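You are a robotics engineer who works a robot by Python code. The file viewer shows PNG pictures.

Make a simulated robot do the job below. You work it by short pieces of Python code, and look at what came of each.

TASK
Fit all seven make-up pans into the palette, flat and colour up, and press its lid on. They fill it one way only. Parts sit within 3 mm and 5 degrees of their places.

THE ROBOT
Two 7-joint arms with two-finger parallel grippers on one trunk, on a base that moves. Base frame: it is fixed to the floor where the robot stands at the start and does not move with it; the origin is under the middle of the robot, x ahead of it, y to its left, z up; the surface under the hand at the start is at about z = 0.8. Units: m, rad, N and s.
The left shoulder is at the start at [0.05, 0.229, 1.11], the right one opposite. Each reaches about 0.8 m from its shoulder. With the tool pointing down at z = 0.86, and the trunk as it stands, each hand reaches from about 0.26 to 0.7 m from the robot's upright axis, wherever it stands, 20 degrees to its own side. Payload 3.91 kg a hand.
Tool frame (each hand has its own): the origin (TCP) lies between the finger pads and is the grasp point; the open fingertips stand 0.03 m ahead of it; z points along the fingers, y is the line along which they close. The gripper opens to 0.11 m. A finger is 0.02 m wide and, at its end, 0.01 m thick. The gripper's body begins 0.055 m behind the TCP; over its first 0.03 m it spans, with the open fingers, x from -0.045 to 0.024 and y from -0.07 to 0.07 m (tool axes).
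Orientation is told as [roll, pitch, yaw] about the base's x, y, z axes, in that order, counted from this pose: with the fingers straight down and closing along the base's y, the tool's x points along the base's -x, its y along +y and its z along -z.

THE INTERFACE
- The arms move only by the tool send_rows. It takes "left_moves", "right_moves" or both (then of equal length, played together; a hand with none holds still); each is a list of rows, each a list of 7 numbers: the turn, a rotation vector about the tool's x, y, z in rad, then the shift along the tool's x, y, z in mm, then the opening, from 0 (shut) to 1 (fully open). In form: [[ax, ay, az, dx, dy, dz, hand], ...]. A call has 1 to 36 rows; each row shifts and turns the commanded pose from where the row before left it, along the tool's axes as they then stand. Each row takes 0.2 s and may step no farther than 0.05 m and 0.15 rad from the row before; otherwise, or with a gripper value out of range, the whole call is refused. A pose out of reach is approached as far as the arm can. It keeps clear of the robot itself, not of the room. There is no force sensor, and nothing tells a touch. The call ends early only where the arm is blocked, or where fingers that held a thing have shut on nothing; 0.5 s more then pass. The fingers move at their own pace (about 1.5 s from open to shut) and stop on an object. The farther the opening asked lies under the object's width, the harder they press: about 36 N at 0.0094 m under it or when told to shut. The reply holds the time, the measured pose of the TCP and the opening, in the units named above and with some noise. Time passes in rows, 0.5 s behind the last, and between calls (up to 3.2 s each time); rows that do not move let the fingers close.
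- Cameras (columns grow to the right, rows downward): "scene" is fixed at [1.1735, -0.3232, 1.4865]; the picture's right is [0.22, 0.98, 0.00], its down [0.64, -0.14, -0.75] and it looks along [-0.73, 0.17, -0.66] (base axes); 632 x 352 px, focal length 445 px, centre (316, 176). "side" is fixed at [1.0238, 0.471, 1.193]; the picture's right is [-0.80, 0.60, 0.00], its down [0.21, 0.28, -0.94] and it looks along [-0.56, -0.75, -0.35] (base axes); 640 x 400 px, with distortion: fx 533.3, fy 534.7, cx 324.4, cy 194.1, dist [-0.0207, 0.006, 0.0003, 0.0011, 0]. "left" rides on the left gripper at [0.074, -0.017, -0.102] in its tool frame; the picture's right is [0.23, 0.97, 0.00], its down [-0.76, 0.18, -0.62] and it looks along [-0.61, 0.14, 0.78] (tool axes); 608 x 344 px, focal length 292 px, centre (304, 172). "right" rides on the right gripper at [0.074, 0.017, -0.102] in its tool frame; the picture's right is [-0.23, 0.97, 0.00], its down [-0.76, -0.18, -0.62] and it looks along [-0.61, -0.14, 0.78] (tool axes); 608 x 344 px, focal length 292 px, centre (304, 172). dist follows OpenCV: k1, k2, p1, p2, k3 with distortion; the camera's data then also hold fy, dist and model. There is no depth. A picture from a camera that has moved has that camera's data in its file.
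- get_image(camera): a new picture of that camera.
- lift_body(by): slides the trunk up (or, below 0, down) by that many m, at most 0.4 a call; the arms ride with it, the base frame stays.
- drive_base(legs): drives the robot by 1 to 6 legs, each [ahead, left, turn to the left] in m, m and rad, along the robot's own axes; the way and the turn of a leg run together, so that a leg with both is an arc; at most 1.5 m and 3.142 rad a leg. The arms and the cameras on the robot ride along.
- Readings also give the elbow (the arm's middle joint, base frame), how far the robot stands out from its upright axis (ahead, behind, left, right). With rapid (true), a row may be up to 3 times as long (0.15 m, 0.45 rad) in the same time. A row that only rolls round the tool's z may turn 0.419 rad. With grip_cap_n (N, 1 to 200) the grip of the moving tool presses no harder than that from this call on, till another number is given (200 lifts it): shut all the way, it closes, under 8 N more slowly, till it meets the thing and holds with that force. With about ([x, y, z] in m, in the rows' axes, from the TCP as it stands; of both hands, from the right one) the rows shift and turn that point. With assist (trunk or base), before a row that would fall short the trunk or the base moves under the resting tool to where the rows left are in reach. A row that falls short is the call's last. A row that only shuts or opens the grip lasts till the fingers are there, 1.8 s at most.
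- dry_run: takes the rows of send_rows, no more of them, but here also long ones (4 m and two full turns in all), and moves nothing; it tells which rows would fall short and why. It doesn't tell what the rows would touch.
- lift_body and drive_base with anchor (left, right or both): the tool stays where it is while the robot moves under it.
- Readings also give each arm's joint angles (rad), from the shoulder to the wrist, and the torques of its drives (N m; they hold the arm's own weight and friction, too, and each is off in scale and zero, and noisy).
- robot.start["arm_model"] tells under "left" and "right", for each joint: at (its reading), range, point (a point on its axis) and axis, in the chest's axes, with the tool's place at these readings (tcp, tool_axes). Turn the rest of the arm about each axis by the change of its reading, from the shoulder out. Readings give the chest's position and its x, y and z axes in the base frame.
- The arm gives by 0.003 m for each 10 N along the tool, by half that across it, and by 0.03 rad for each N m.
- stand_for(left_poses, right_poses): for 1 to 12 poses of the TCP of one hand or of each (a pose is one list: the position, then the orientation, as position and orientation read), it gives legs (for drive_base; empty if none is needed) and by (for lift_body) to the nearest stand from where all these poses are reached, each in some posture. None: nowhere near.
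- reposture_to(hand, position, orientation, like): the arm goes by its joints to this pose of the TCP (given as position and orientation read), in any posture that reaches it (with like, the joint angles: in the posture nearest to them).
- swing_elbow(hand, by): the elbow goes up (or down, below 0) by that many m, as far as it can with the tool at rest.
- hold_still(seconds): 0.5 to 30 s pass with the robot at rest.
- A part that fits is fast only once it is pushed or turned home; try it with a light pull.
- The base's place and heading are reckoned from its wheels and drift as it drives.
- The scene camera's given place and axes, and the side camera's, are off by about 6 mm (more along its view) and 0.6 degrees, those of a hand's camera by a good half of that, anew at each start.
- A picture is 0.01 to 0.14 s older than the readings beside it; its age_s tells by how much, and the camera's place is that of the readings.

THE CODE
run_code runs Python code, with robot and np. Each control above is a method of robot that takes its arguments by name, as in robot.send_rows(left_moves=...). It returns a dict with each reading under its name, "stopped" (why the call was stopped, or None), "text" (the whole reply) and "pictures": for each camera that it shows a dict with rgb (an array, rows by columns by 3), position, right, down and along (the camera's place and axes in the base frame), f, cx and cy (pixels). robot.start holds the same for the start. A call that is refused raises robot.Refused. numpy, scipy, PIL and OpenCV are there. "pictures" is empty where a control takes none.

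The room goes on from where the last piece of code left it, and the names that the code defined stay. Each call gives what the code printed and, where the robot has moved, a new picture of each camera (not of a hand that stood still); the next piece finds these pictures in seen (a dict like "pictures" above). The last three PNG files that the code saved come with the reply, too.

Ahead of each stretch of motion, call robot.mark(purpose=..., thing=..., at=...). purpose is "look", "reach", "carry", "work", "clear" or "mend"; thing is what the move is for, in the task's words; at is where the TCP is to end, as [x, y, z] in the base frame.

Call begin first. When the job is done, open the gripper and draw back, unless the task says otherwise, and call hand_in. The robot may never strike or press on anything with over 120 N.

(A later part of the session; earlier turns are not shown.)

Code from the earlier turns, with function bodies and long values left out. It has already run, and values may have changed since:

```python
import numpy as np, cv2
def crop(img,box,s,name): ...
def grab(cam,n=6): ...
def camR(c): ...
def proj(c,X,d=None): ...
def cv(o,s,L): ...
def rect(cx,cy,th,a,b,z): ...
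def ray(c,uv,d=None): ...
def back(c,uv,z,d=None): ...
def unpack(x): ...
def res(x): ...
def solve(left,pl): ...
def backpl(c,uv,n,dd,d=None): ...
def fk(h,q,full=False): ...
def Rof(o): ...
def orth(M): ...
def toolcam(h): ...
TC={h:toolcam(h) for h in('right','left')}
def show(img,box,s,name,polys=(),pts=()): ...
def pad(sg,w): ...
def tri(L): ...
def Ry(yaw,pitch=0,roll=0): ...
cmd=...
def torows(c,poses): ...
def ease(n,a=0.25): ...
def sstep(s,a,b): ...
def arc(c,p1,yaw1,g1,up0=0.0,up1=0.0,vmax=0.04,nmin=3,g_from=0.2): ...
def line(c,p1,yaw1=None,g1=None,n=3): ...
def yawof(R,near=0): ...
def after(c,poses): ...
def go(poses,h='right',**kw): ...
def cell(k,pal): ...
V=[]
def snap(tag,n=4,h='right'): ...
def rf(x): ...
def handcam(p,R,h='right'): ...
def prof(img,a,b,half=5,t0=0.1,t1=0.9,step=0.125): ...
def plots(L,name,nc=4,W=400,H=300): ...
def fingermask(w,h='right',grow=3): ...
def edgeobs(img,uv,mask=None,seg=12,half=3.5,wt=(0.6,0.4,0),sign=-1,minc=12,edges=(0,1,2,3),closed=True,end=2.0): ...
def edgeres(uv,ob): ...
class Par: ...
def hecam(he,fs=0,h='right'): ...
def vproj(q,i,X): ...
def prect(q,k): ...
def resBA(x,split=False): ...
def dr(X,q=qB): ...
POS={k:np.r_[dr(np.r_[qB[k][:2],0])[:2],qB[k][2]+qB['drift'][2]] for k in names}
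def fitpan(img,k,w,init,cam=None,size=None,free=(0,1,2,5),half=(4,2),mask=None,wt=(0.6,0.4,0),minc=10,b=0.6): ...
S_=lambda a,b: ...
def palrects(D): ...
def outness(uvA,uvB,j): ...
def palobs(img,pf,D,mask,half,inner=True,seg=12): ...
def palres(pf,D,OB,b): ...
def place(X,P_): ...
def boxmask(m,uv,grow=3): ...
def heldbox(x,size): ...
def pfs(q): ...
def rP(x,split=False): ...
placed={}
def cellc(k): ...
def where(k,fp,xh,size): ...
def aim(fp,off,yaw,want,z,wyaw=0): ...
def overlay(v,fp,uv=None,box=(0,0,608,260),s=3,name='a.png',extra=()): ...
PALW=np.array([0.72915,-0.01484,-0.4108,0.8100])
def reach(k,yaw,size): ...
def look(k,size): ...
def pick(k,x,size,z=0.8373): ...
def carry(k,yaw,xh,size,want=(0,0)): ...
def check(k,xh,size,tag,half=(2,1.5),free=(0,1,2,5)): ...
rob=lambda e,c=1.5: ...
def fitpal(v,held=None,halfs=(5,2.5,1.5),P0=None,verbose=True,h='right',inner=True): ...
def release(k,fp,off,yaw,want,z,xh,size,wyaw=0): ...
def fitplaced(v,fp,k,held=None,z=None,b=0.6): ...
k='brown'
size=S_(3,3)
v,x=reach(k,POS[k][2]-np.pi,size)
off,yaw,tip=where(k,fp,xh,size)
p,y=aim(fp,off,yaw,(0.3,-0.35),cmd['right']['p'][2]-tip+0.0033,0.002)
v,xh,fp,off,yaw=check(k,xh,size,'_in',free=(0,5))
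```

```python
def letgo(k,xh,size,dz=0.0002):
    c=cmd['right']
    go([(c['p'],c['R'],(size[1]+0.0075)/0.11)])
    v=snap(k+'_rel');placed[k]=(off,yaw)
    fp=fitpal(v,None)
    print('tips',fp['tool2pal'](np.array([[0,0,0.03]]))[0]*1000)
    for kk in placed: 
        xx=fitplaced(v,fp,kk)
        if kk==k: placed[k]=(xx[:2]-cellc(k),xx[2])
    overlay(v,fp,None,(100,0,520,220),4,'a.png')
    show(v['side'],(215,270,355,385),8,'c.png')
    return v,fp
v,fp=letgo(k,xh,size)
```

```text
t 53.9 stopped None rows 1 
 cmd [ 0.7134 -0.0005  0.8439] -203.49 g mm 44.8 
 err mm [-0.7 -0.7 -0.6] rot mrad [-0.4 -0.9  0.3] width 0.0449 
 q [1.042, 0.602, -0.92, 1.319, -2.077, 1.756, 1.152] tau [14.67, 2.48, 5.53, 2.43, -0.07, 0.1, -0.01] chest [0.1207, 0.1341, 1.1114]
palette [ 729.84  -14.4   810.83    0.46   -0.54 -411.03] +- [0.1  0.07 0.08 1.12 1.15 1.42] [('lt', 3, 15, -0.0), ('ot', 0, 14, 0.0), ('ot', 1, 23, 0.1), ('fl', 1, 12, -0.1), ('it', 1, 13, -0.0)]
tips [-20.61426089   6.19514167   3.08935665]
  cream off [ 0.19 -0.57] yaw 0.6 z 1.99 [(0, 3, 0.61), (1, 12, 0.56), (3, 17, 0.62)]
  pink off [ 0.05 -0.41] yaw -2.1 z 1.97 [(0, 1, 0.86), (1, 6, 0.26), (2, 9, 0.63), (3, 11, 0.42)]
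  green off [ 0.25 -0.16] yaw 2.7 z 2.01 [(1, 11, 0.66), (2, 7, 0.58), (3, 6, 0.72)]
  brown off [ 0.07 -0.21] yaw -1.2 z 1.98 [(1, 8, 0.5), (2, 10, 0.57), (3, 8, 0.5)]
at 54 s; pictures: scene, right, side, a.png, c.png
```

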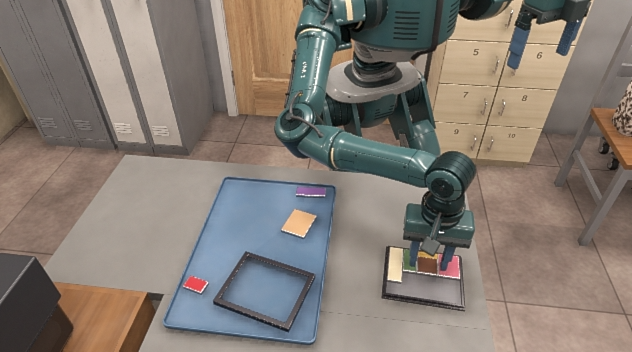

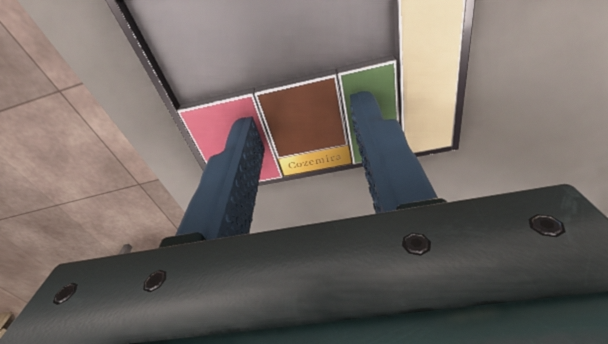

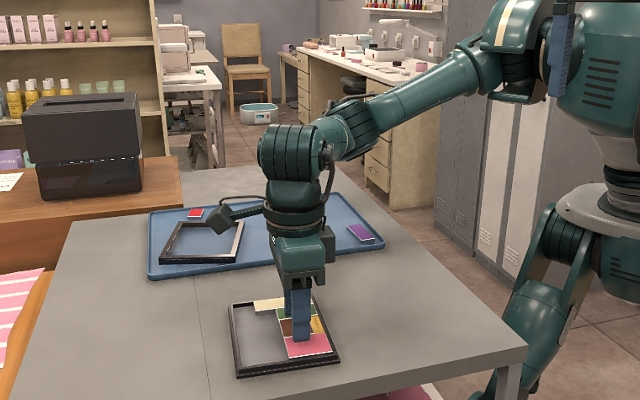

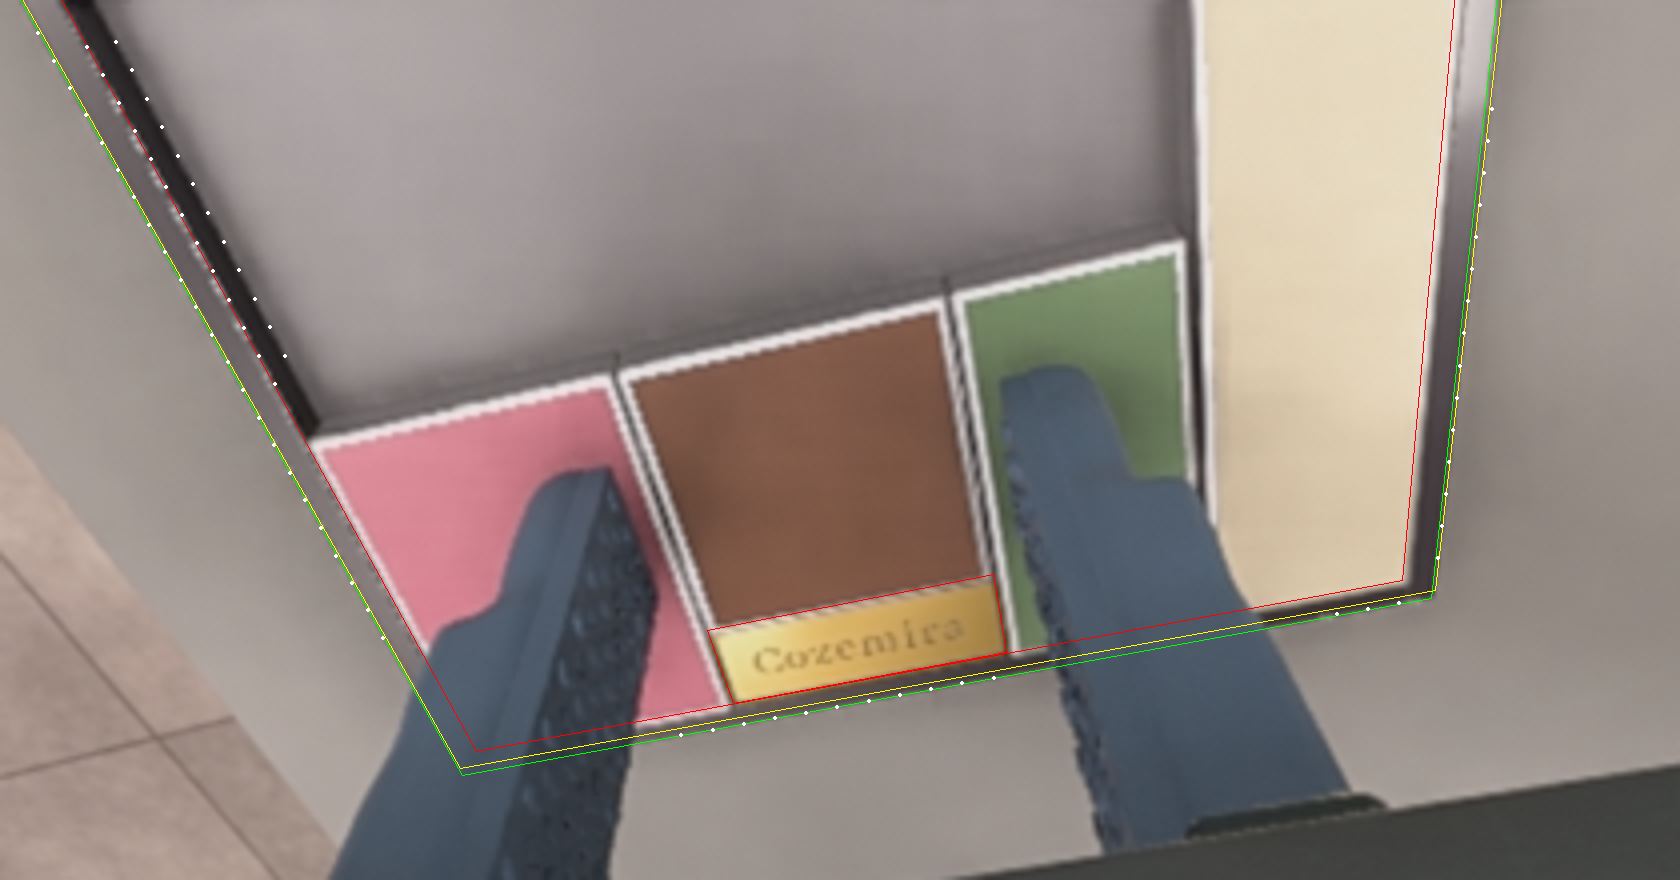

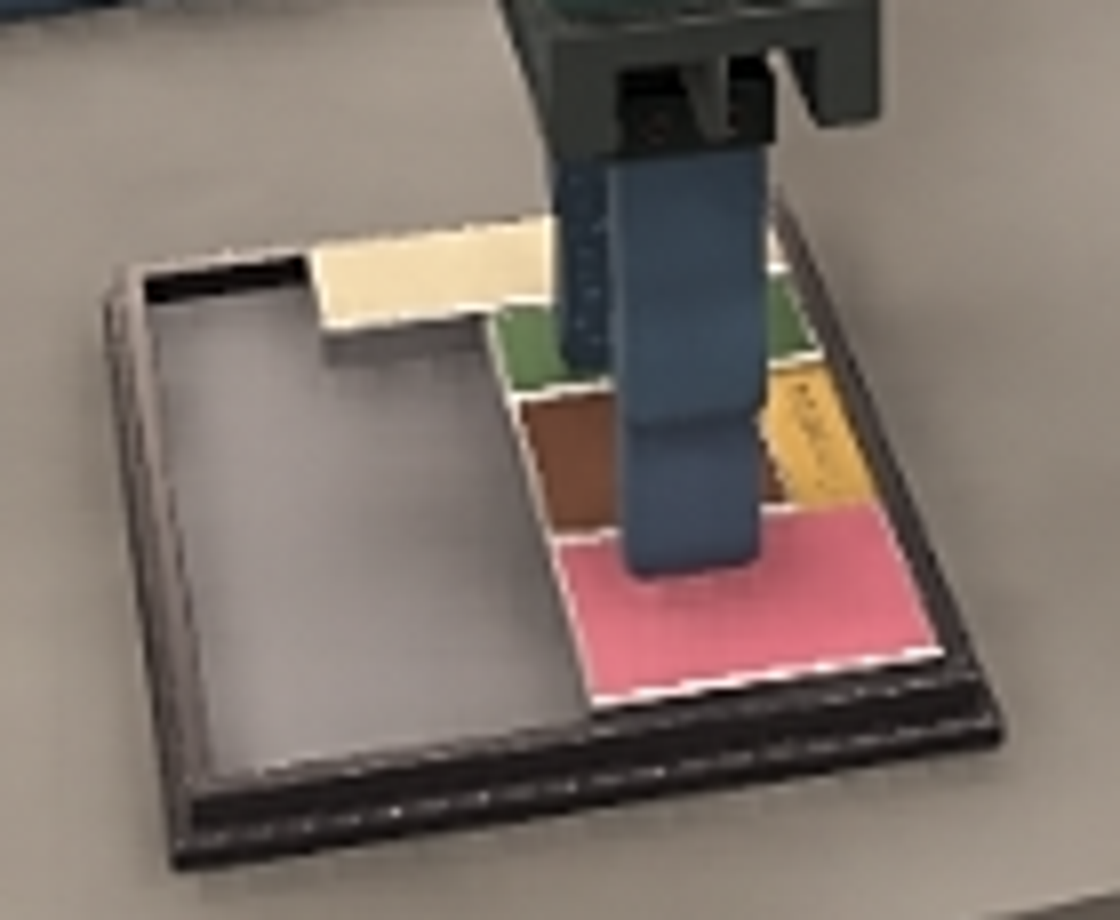

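```python
placed['green']=(np.array([0.00025,-0.00016]),0.003);placed['cream']=(np.array([0.00017,-0.00055]),0.001)
k='purple';size=S_(2,5)
robot.mark(purpose="reach",thing=k+" make-up pan",at=[float(POS[k][0]),float(POS[k][1]),0.839])
r=go(arc(cmd['right'],[*POS[k][:2],0.852],POS[k][2]-np.pi,(size[1]+0.008)/0.11,0.05,0.035,vmax=0.045))
v,x=look(k,size)
show(v['side'],(320,170,410,260),10,'c.png')
```

```text
t 57.4 stopped None rows 15 
 cmd [ 0.4676 -0.1688  0.852 ] -196.03 g mm 71.3 
 err mm [ 0.1 -0.7 -2.7] rot mrad [ 3.  -4.  -0.9] width 0.0711 
 q [0.557, 1.717, -0.909, 2.347, -1.731, 1.232, 1.203] tau [4.2, 7.44, 4.94, 0.15, -0.15, -0.04, 0.04] chest [0.1207, 0.1341, 1.1111]
purple in tool [ 0.13 -0.27 39.25  0.    0.    9.08] n [14  5 16  5] rms 0.77
at 57 s; pictures: scene, right, side, a.png, c.png
```

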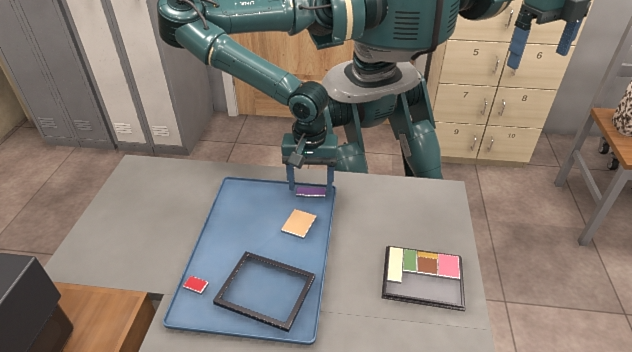

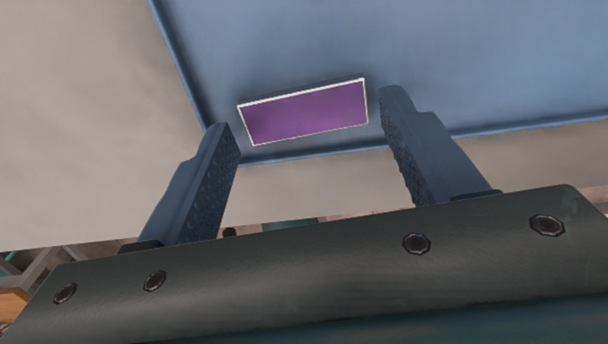

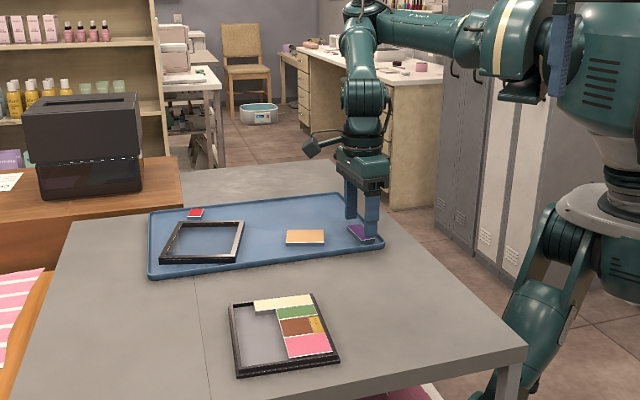

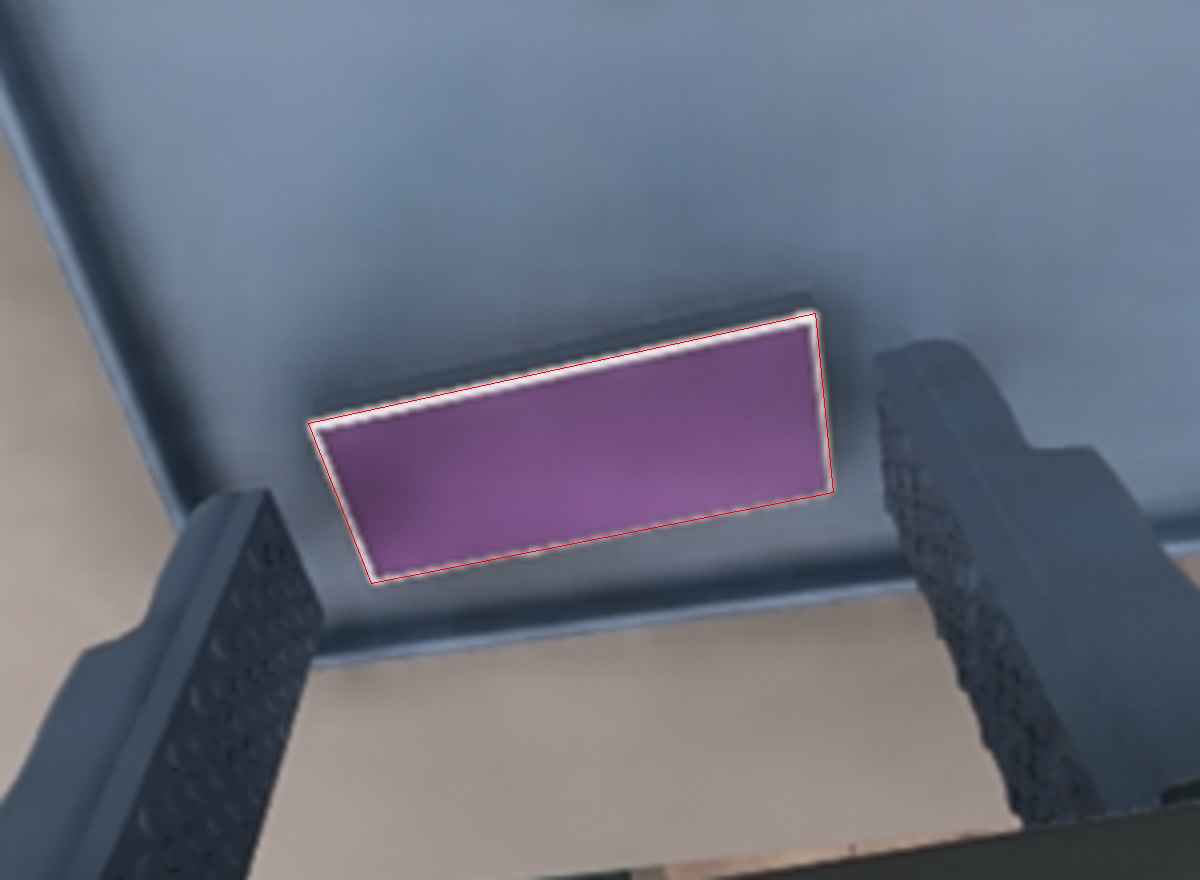

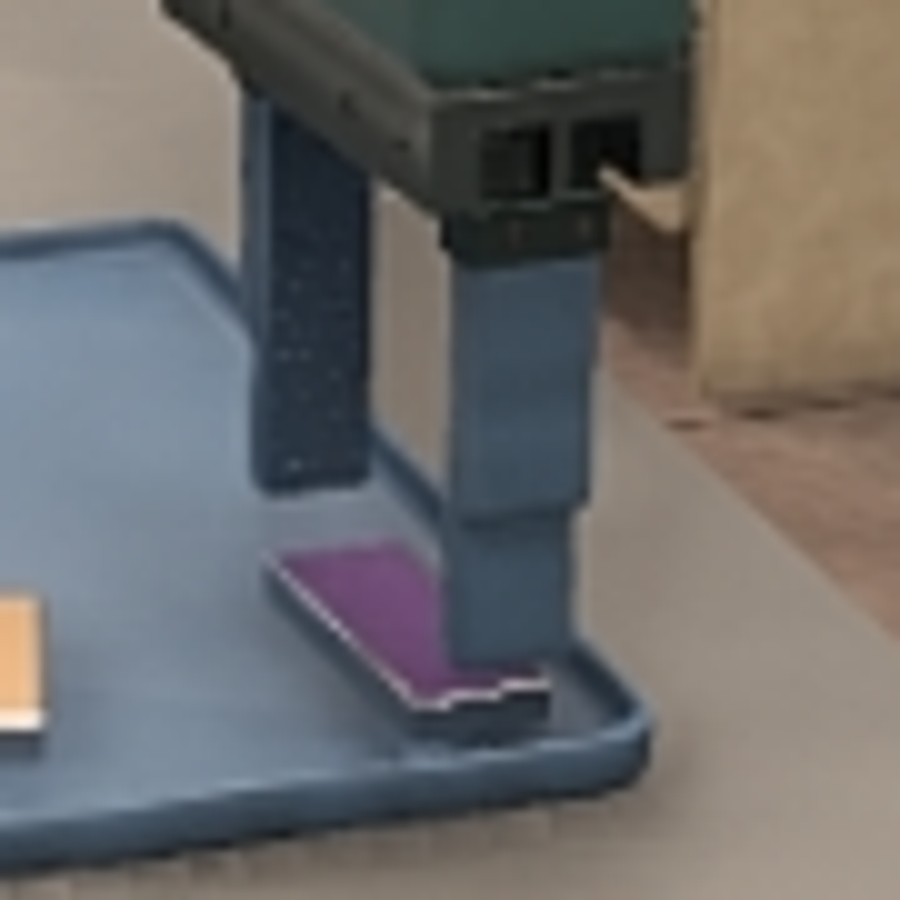

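```python
Xr=back(TC['right'],cv((160,0),4,[(20,70),(100,300),(182,500),(170,510)]),0.039);print((Xr*1000).round(1))
assert Xr[2,1]<-0.0475
xh=pick(k,x,size,0.8398)
v,xh,fp,off,yaw=carry(k,PALW[2]-np.pi,xh,size,(0,0.3))
for kk in placed: fitplaced(v,fp,kk,heldbox(xh,size))
```

```text
[[ 56.9 -46.2  39. ]
 [ 32.9 -49.6  39. ]
 [  6.3 -51.7  39. ]
 [  5.3 -53.9  39. ]]
t 59.3 stopped None rows 5 
 cmd [ 0.4678 -0.1686  0.8398] -196.55 g mm 0.0 
 err mm [ 0.2  0.1 -1.1] rot mrad [ 2.  -3.7 -2.8] width 0.0643 
 q [0.536, 1.695, -0.927, 2.334, -1.77, 1.215, 1.22] tau [4.73, 7.43, 5.13, 0.57, -0.08, 0.04, 0.0] chest [0.1207, 0.1341, 1.1111]
purple in tool [ 0.08  9.38 26.08  0.    0.    2.82] n [12  0 13  0] rms 0.55
t 62.8 stopped None rows 16 
 cmd [ 0.7557 -0.0513  0.85  ] -203.54 g mm 0.0 
 err mm [ 1.   0.2 -0.8] rot mrad [-3.3  2.5 -1.8] width 0.0643 
 q [1.136, 0.618, -0.953, 1.089, -2.049, 1.705, 0.956] tau [15.18, 2.49, 5.34, 2.74, -0.07, -0.01, 0.06] chest [0.1207, 0.134, 1.1105]
purple in tool [ 0.26  9.05 25.82  0.    0.    4.22] n [10  0 14  1] rms 0.22
palette [ 729.69  -14.71  810.19    0.07    0.09 -412.5 ] +- [0.04 0.08 0.1  1.18 1.17 1.03] [('lb', 2, 34, -0.1), ('lt', 3, 3, 0.1), ('ot', 1, 8, -0.0), ('fl', 1, 7, -0.0), ('it', 1, 7, 0.1), ('it', 2, 8, 0.1)]
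purple off cell mm [-0.25  0.26] yaw mrad -4.3 top z [13.9 14.2 14.1 13.9] tips above rim 9.82
  cream off [ 0.17 -0.51] yaw 3.9 z 2.0 [(1, 6, 0.61)]
  pink off [ 0.   -0.13] yaw -1.5 z 2.0 [(3, 3, 0.61)]
  green off [ 0.36 -0.14] yaw 0.5 z 2.0 [(1, 4, 0.51), (2, 5, 0.59), (3, 4, 0.5)]
  brown off [ 0.15 -0.12] yaw 2.3 z 1.99 [(1, 3, 0.2), (2, 7, 0.6), (3, 4, 0.38)]
at 63 s; pictures: scene, right, side, c.png, a.png
```

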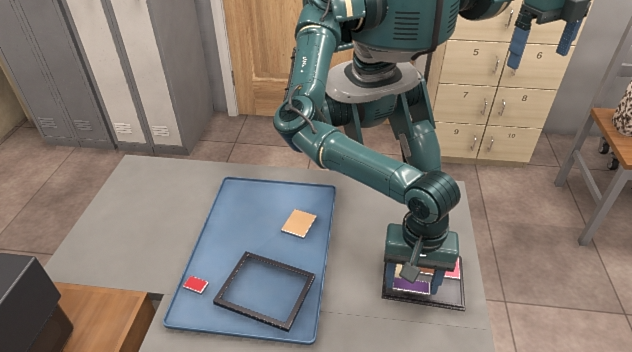

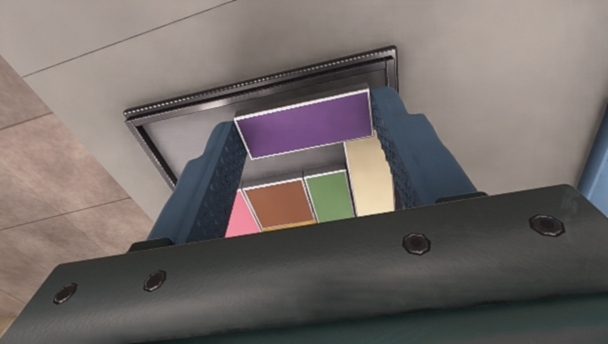

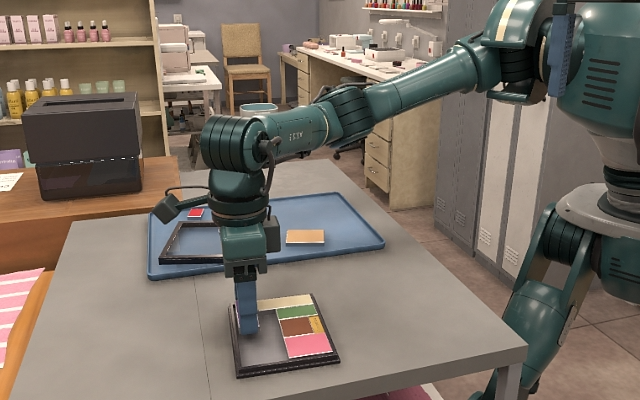

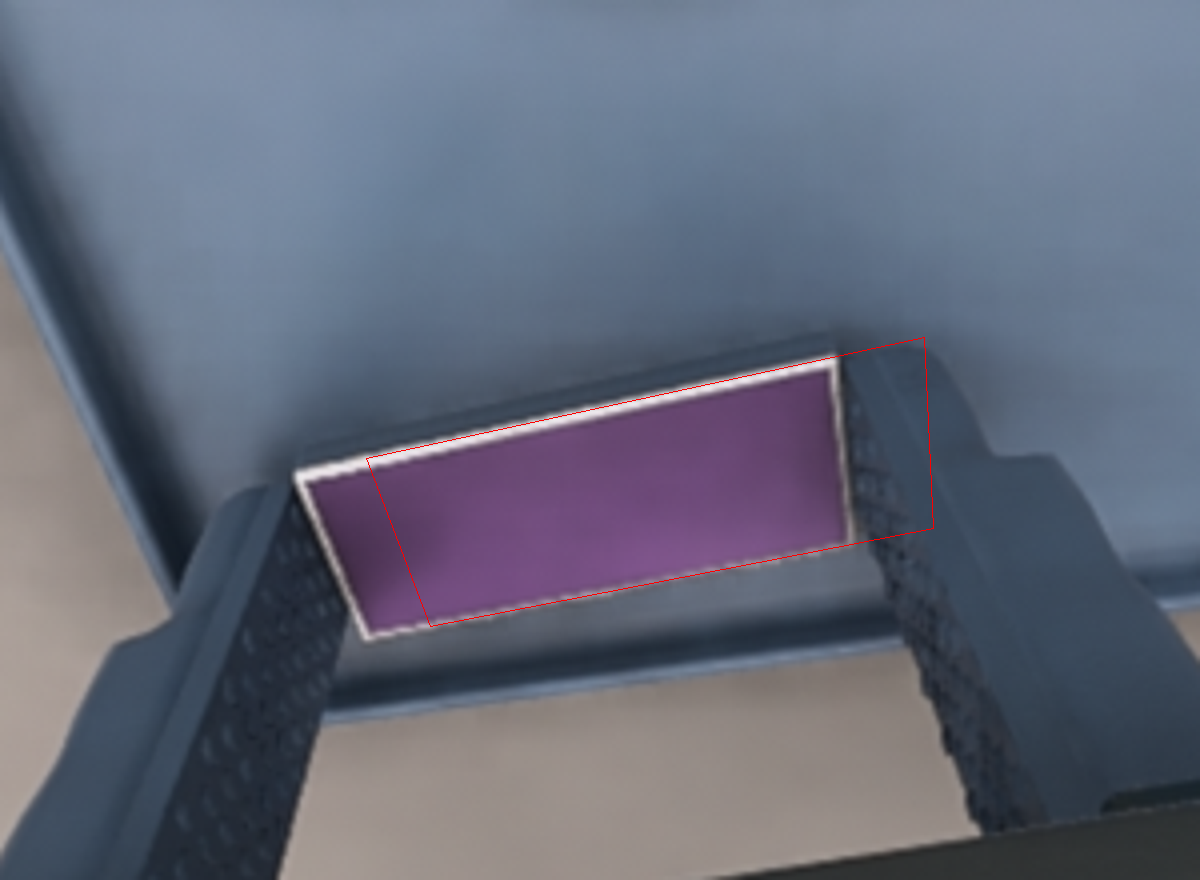

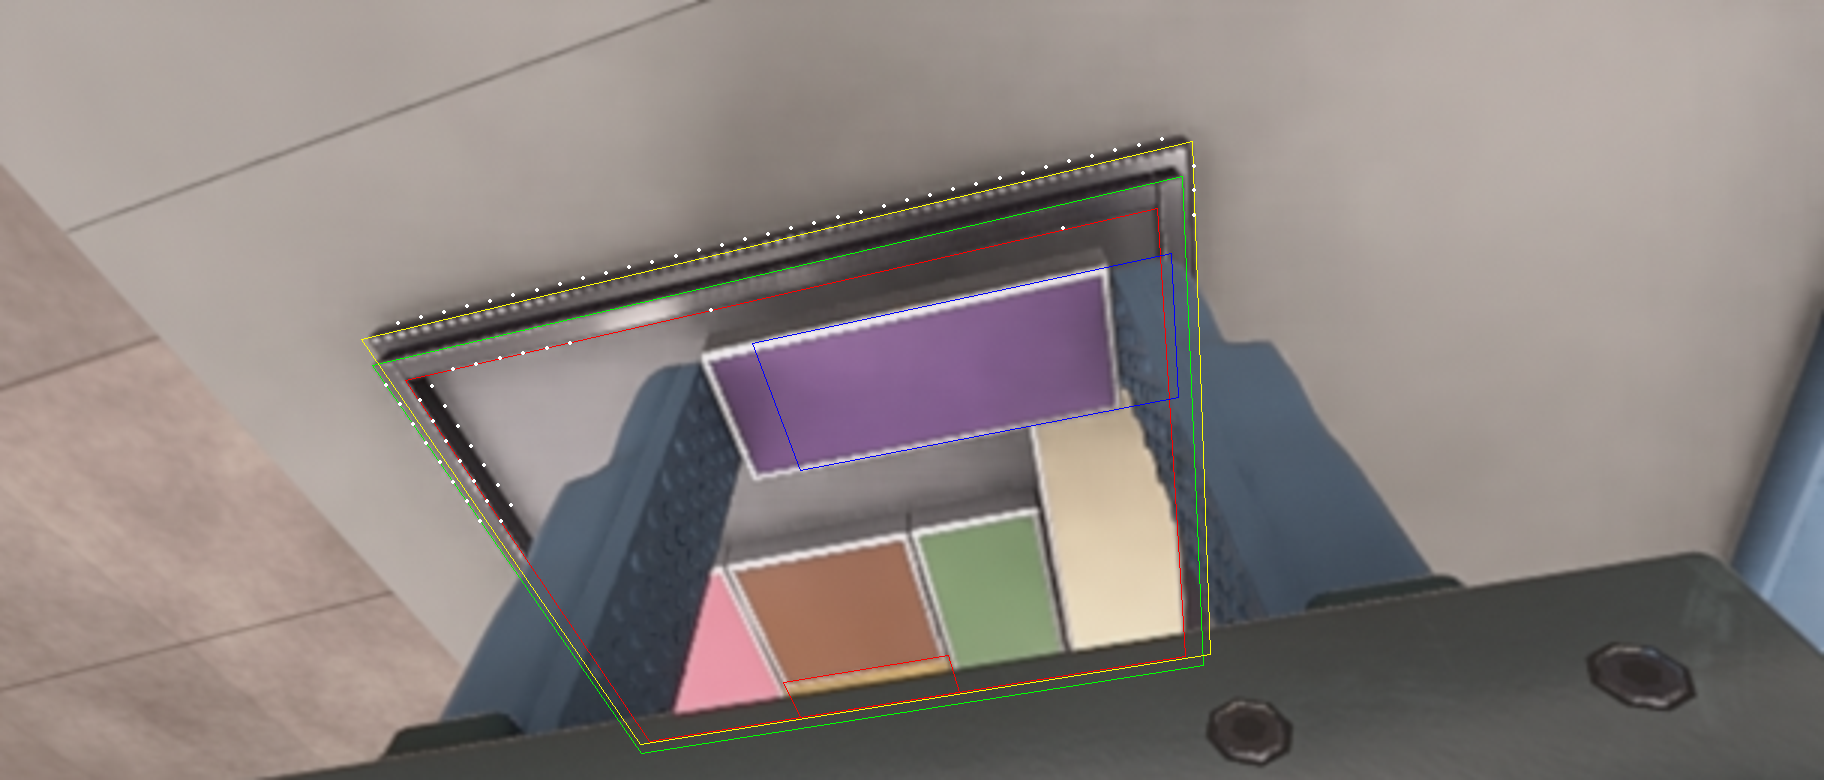

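```python
NOM=np.zeros((344,608),np.uint8)
for vv in V[-2:]:
    xh,uv=fitpan(vv['img'],k,0.0643,[0,0,0.027,0,0,0],size=size,half=(2.5,1.5),minc=5,wt=(0.7,0.3,0),mask=NOM)
    fitpan(vv['img'],k,0.0643,xh,size=size,half=(1.5,),minc=5,wt=(0.7,0.3,0),mask=NOM,free=(0,1,2,4,5))
fp=fitpal(v,heldbox(xh,size));off,yaw,tip=where(k,fp,xh,size)
overlay(v,fp,uv,(110,30,430,240),5)
```

```text
purple in tool [-0.53 -0.03 27.28  0.    0.    3.74] n [15  5 17  5] rms 1.1
purple in tool [ -0.75  -0.06  27.64   0.   -24.04   4.24] n [15  5 17  5] rms 0.6
purple in tool [-0.48 -0.02 27.36  0.    0.    1.94] n [11  5 17  5] rms 0.98
purple in tool [ -0.68  -0.05  27.63   0.   -25.67   3.39] n [11  5 17  5] rms 0.36
palette [ 729.69  -14.75  810.24    0.16    0.06 -412.52] +- [0.04 0.07 0.1  1.18 1.17 1.03] [('lb', 2, 34, -0.1), ('lt', 3, 3, -0.0), ('ot', 1, 8, -0.0), ('fl', 1, 7, -0.0), ('it', 1, 7, 0.1), ('it', 2, 8, 0.1), ('fl', 3, 1, 0.5)]
purple off cell mm [-1.    9.37] yaw mrad -2.0 top z [12.3 12.6 12.5 12.3] tips above rim 9.77
at 63 s; pictures: a.png
```

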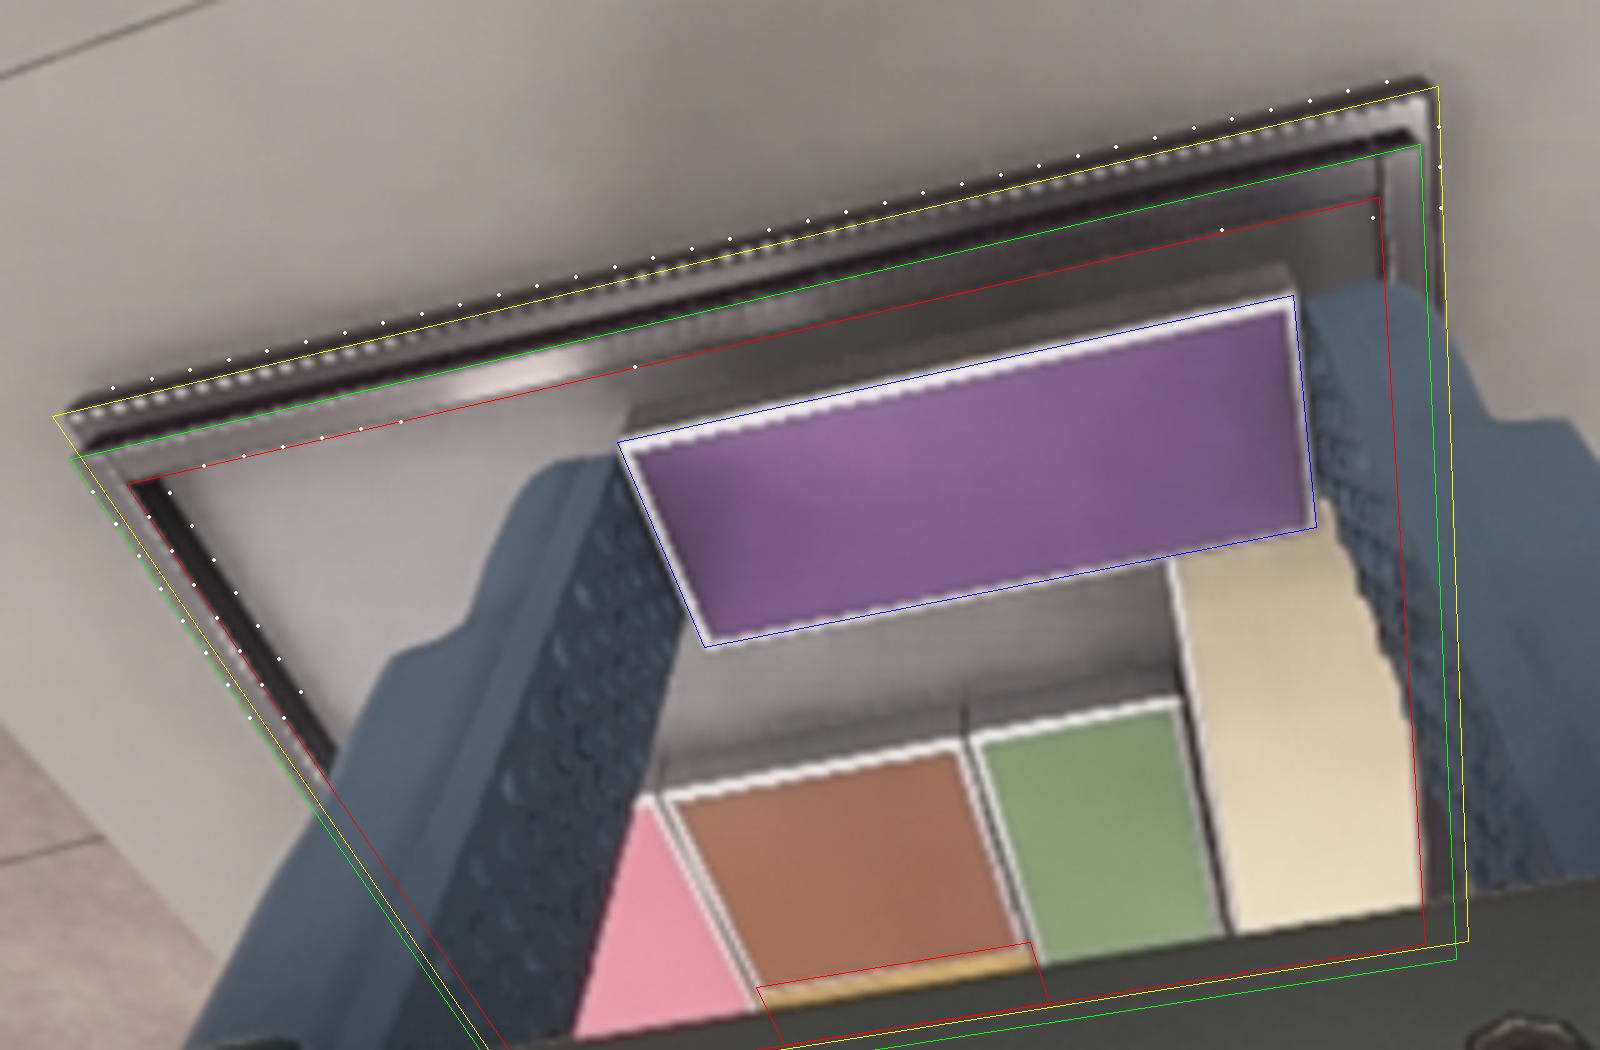

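```python
def check2(k,xh,size,tag,free=(0,1,2,5),box=(60,0,520,250)):
    v=snap(k+tag)
    xh,uv=fitpan(v['img'],k,0,xh,size=size,half=(2,1.5),minc=5,wt=(0.7,0.3,0),free=free,mask=NOM)
    fp=fitpal(v,heldbox(xh,size));off,yaw,tip=where(k,fp,xh,size)
    overlay(v,fp,uv,box,4)
    for kk in placed: fitplaced(v,fp,kk,heldbox(xh,size))
    return v,xh,fp,off,yaw,tip
p,y=aim(fp,off,yaw,(-0.1,0.2),cmd['right']['p'][2]-tip+0.0082)
r=go(line(cmd['right'],p,y,None,3))
v,xh,fp,off,yaw,tip=check2(k,xh,size,'_over2')
```

```text
t 63.6 stopped None rows 3 
 cmd [ 0.7529 -0.0601  0.8484] -203.42 g mm 0.0 
 err mm [-1.   0.1 -1.1] rot mrad [-1.4  1.7 -3.8] width 0.0643 
 q [1.122, 0.644, -0.948, 1.112, -2.042, 1.702, 0.951] tau [15.19, 2.31, 5.59, 2.5, 0.01, 0.04, -0.03] chest [0.1207, 0.134, 1.1105]
purple in tool [-0.45 -0.01 27.34  0.    0.    1.44] n [10  5 17  5] rms 0.95
palette [ 729.86  -14.54  810.53    0.02   -0.34 -412.28] +- [0.05 0.08 0.1  1.17 1.14 0.98] [('lb', 2, 33, -0.1), ('lt', 3, 3, 0.0), ('ot', 1, 10, 0.1), ('fl', 1, 8, -0.1), ('it', 1, 8, 0.0), ('it', 2, 8, 0.1)]
purple off cell mm [-0.16 -0.03] yaw mrad -1.7 top z [10.5 10.6 10.6 10.5] tips above rim 7.89
  cream off [ 0.17 -0.47] yaw -5.0 z 1.99 [(1, 6, 0.43), (3, 7, 0.54)]
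  pink off [ 0.   -0.25] yaw -2.9 z 2.0 [(3, 1, 0.6)]
  green off [ 0.43 -0.32] yaw 2.7 z 2.0 [(1, 4, 0.52), (2, 5, 0.63), (3, 4, 0.55)]
  brown off [ 0.17 -0.07] yaw -0.7 z 2.0 [(2, 5, 0.58), (3, 3, 0.61)]
at 64 s; pictures: scene, right, side, a.png
```

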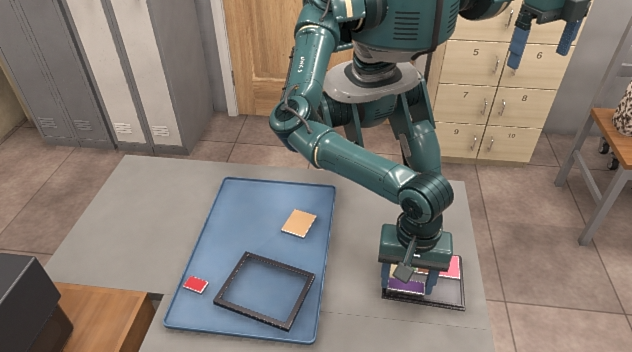

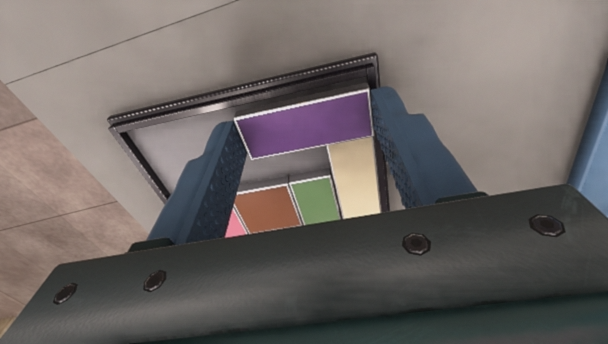

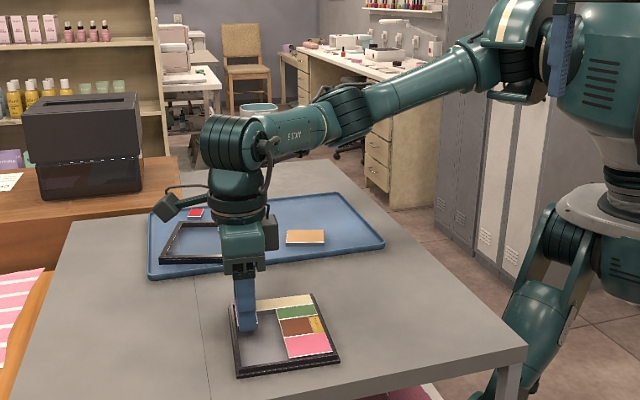

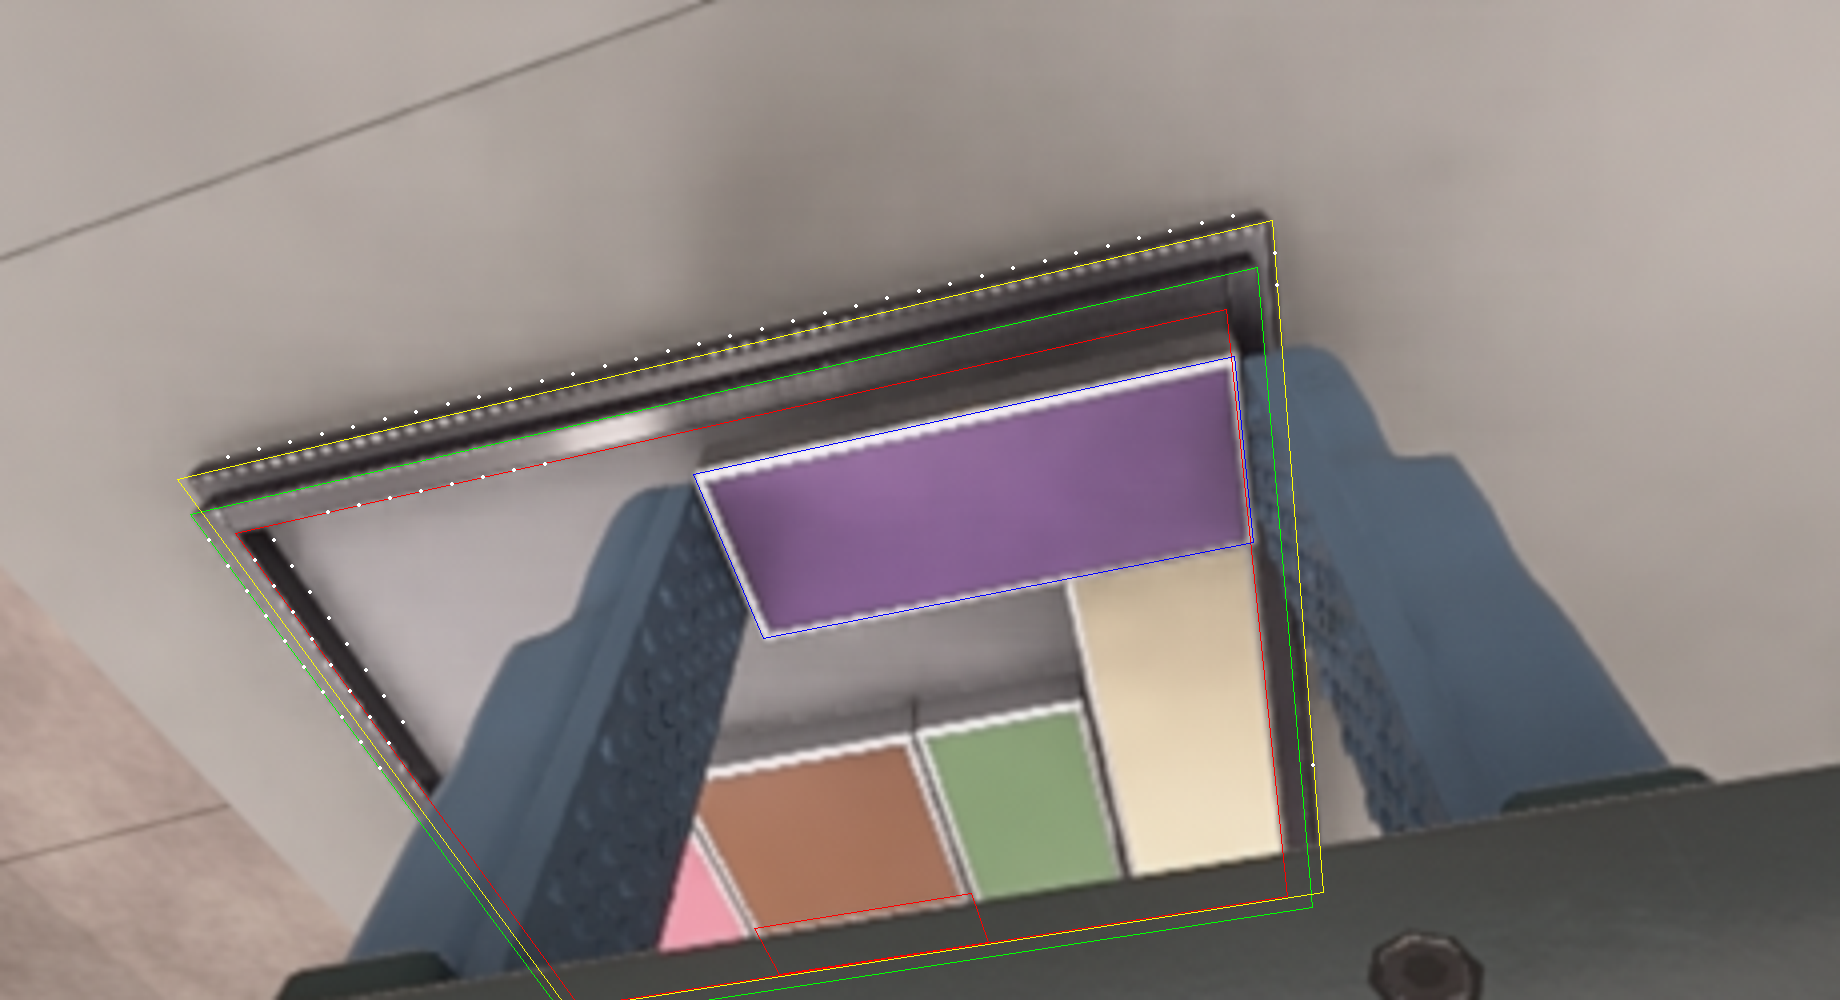

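```python
p,y=aim(fp,off,yaw,(-0.1,0.15),cmd['right']['p'][2]-tip+0.0016,yaw/2)
r=go(line(cmd['right'],p,y,None,3))
v,xh,fp,off,yaw,tip=check2(k,xh,size,'_in')
```

```text
t 64.4 stopped None rows 3 
 cmd [ 0.753  -0.0599  0.8421] -203.37 g mm 0.0 
 err mm [-0.3 -0.4 -0.2] rot mrad [-1.4  1.7 -4.7] width 0.0643 
 q [1.115, 0.641, -0.951, 1.105, -2.046, 1.689, 0.949] tau [15.1, 1.93, 5.31, 2.39, -0.09, 0.01, -0.01] chest [0.1207, 0.134, 1.1105]
purple in tool [-0.44 -0.01 27.37  0.    0.    1.08] n [ 9  5 17  5] rms 0.99
palette [ 729.77  -14.31  810.23   -0.25   -0.14 -412.1 ] +- [0.05 0.09 0.11 1.17 1.16 1.07] [('lb', 2, 34, -0.1), ('lt', 3, 2, 0.0), ('ot', 1, 3, 0.1), ('fl', 1, 8, -0.1), ('it', 1, 8, 0.1), ('it', 2, 8, 0.2)]
purple off cell mm [ 0.09 -0.03] yaw mrad -1.6 top z [4.5 4.6 4.6 4.5] tips above rim 1.9
  cream off [ 0.17 -0.53] yaw -5.3 z 2.0 [(1, 6, 0.64), (3, 6, 0.62)]
  pink off [ 0.   -0.55] yaw -3.0 z 2.0 []
  green off [ 0.39 -0.32] yaw 3.5 z 2.0 [(1, 3, 0.52), (2, 5, 0.61), (3, 3, 0.49)]
  brown off [ 0.16 -0.09] yaw -0.9 z 2.0 [(2, 5, 0.61), (3, 3, 0.59)]
at 64 s; pictures: scene, right, side, a.png
```

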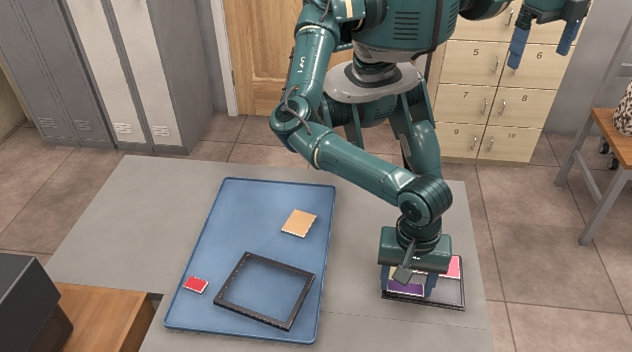

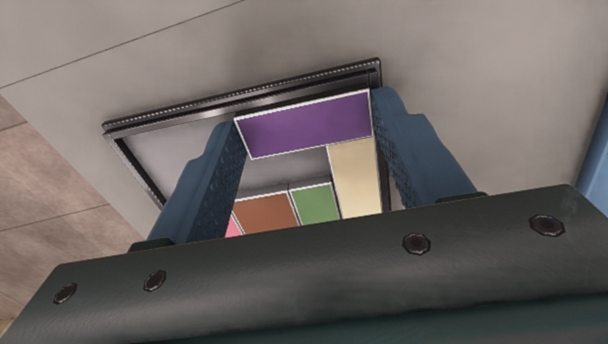

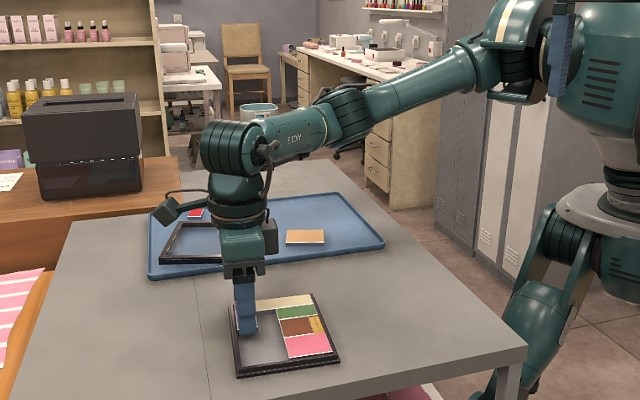

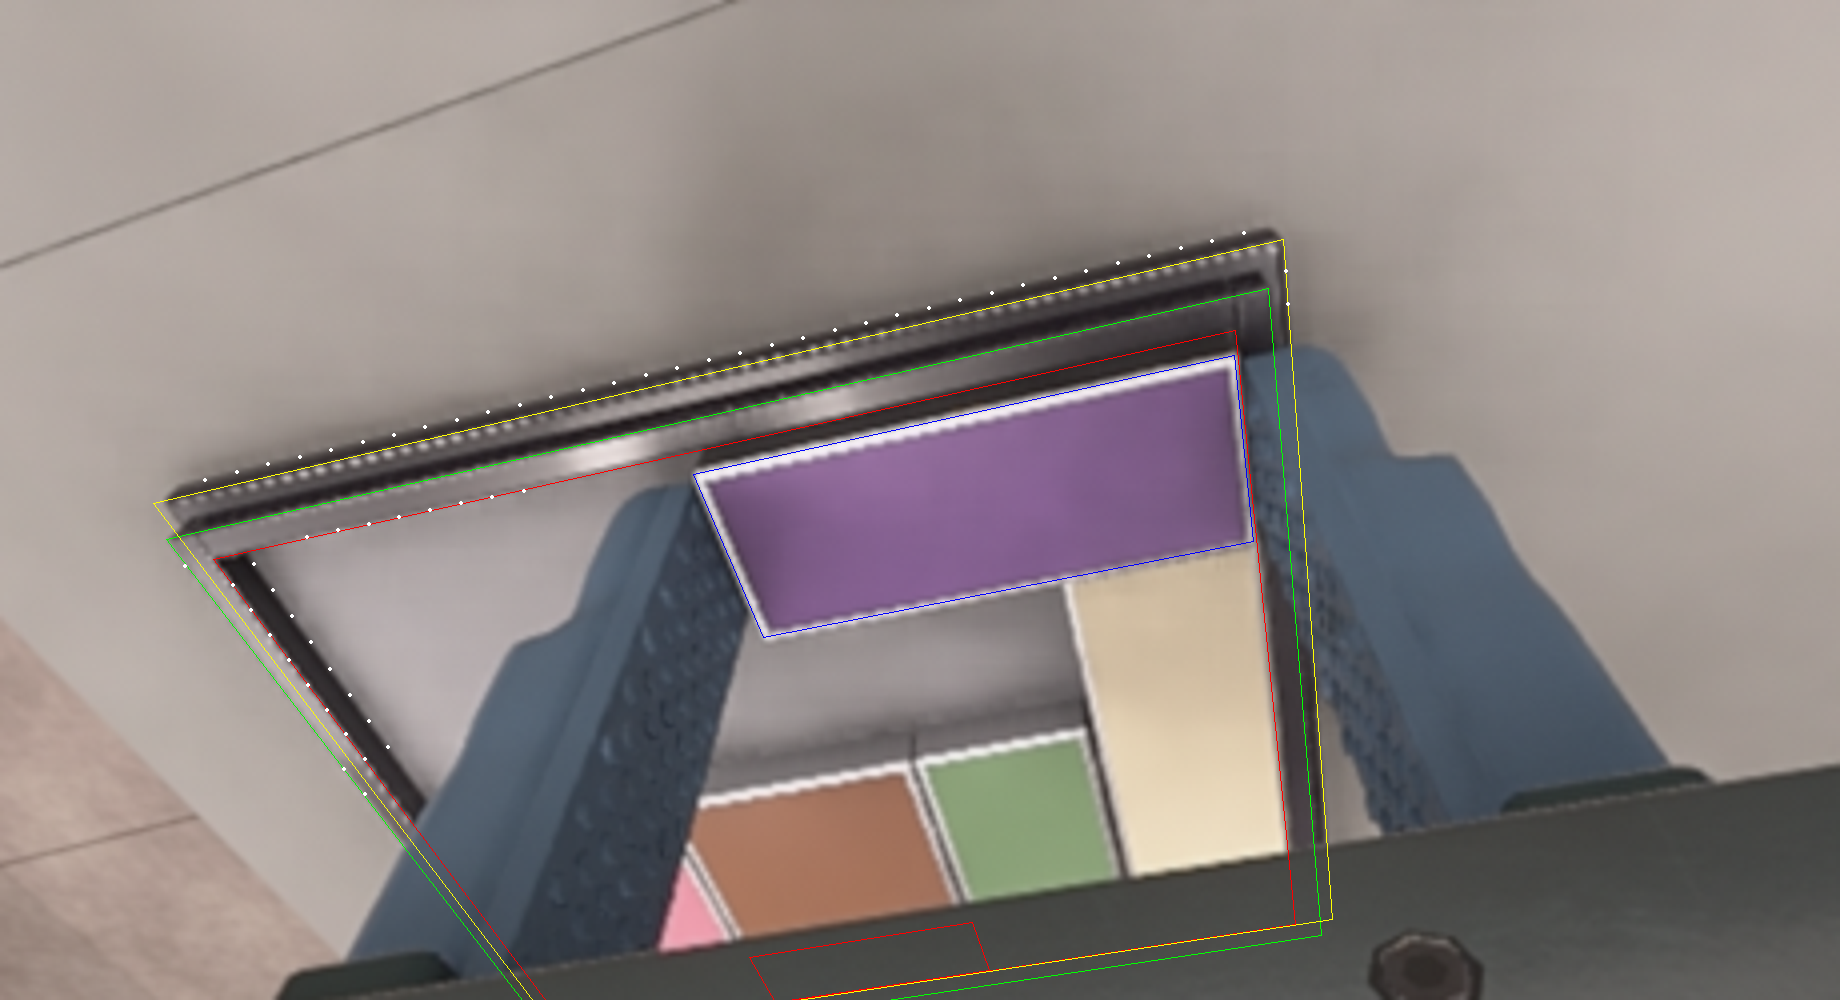

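```python
v,fp=letgo(k,xh,size)
```

```text
t 65.0 stopped None rows 1 
 cmd [ 0.753  -0.0599  0.8421] -203.37 g mm 70.8 
 err mm [-0.3 -0.4 -0.3] rot mrad [-3.3  2.5 -4.7] width 0.0709 
 q [1.114, 0.641, -0.951, 1.103, -2.046, 1.689, 0.948] tau [15.37, 2.02, 5.34, 2.45, -0.06, 0.06, 0.0] chest [0.1207, 0.134, 1.1105]
palette [ 729.7   -14.35  810.16   -0.09    0.12 -412.83] +- [0.05 0.06 0.09 1.17 1.14 0.92] [('lb', 2, 34, -0.1), ('lt', 3, 6, 0.0), ('ot', 1, 1, 0.0), ('fl', 1, 7, -0.1), ('it', 1, 8, 0.1), ('it', 2, 8, 0.2)]
tips [ 39.589466   -32.51868234   1.97702082]
  cream off [-0.07 -0.51] yaw -4.1 z 2.0 [(1, 7, 0.65), (2, 6, 0.61), (3, 8, 0.59)]
  pink off [ 0.   -0.55] yaw -3.0 z 2.0 []
  green off [ 0.32 -0.29] yaw 4.7 z 2.0 [(1, 3, 0.49), (2, 5, 0.62), (3, 3, 0.51)]
  brown off [ 0.1  -0.06] yaw -1.3 z 2.0 [(2, 6, 0.61), (3, 3, 0.58)]
  purple off [-0.13  0.  ] yaw 0.7 z 2.05 [(0, 12, 1.0), (1, 5, 0.74), (2, 17, 0.73), (3, 5, 0.68)]
at 65 s; pictures: scene, right, side, a.png, c.png
```

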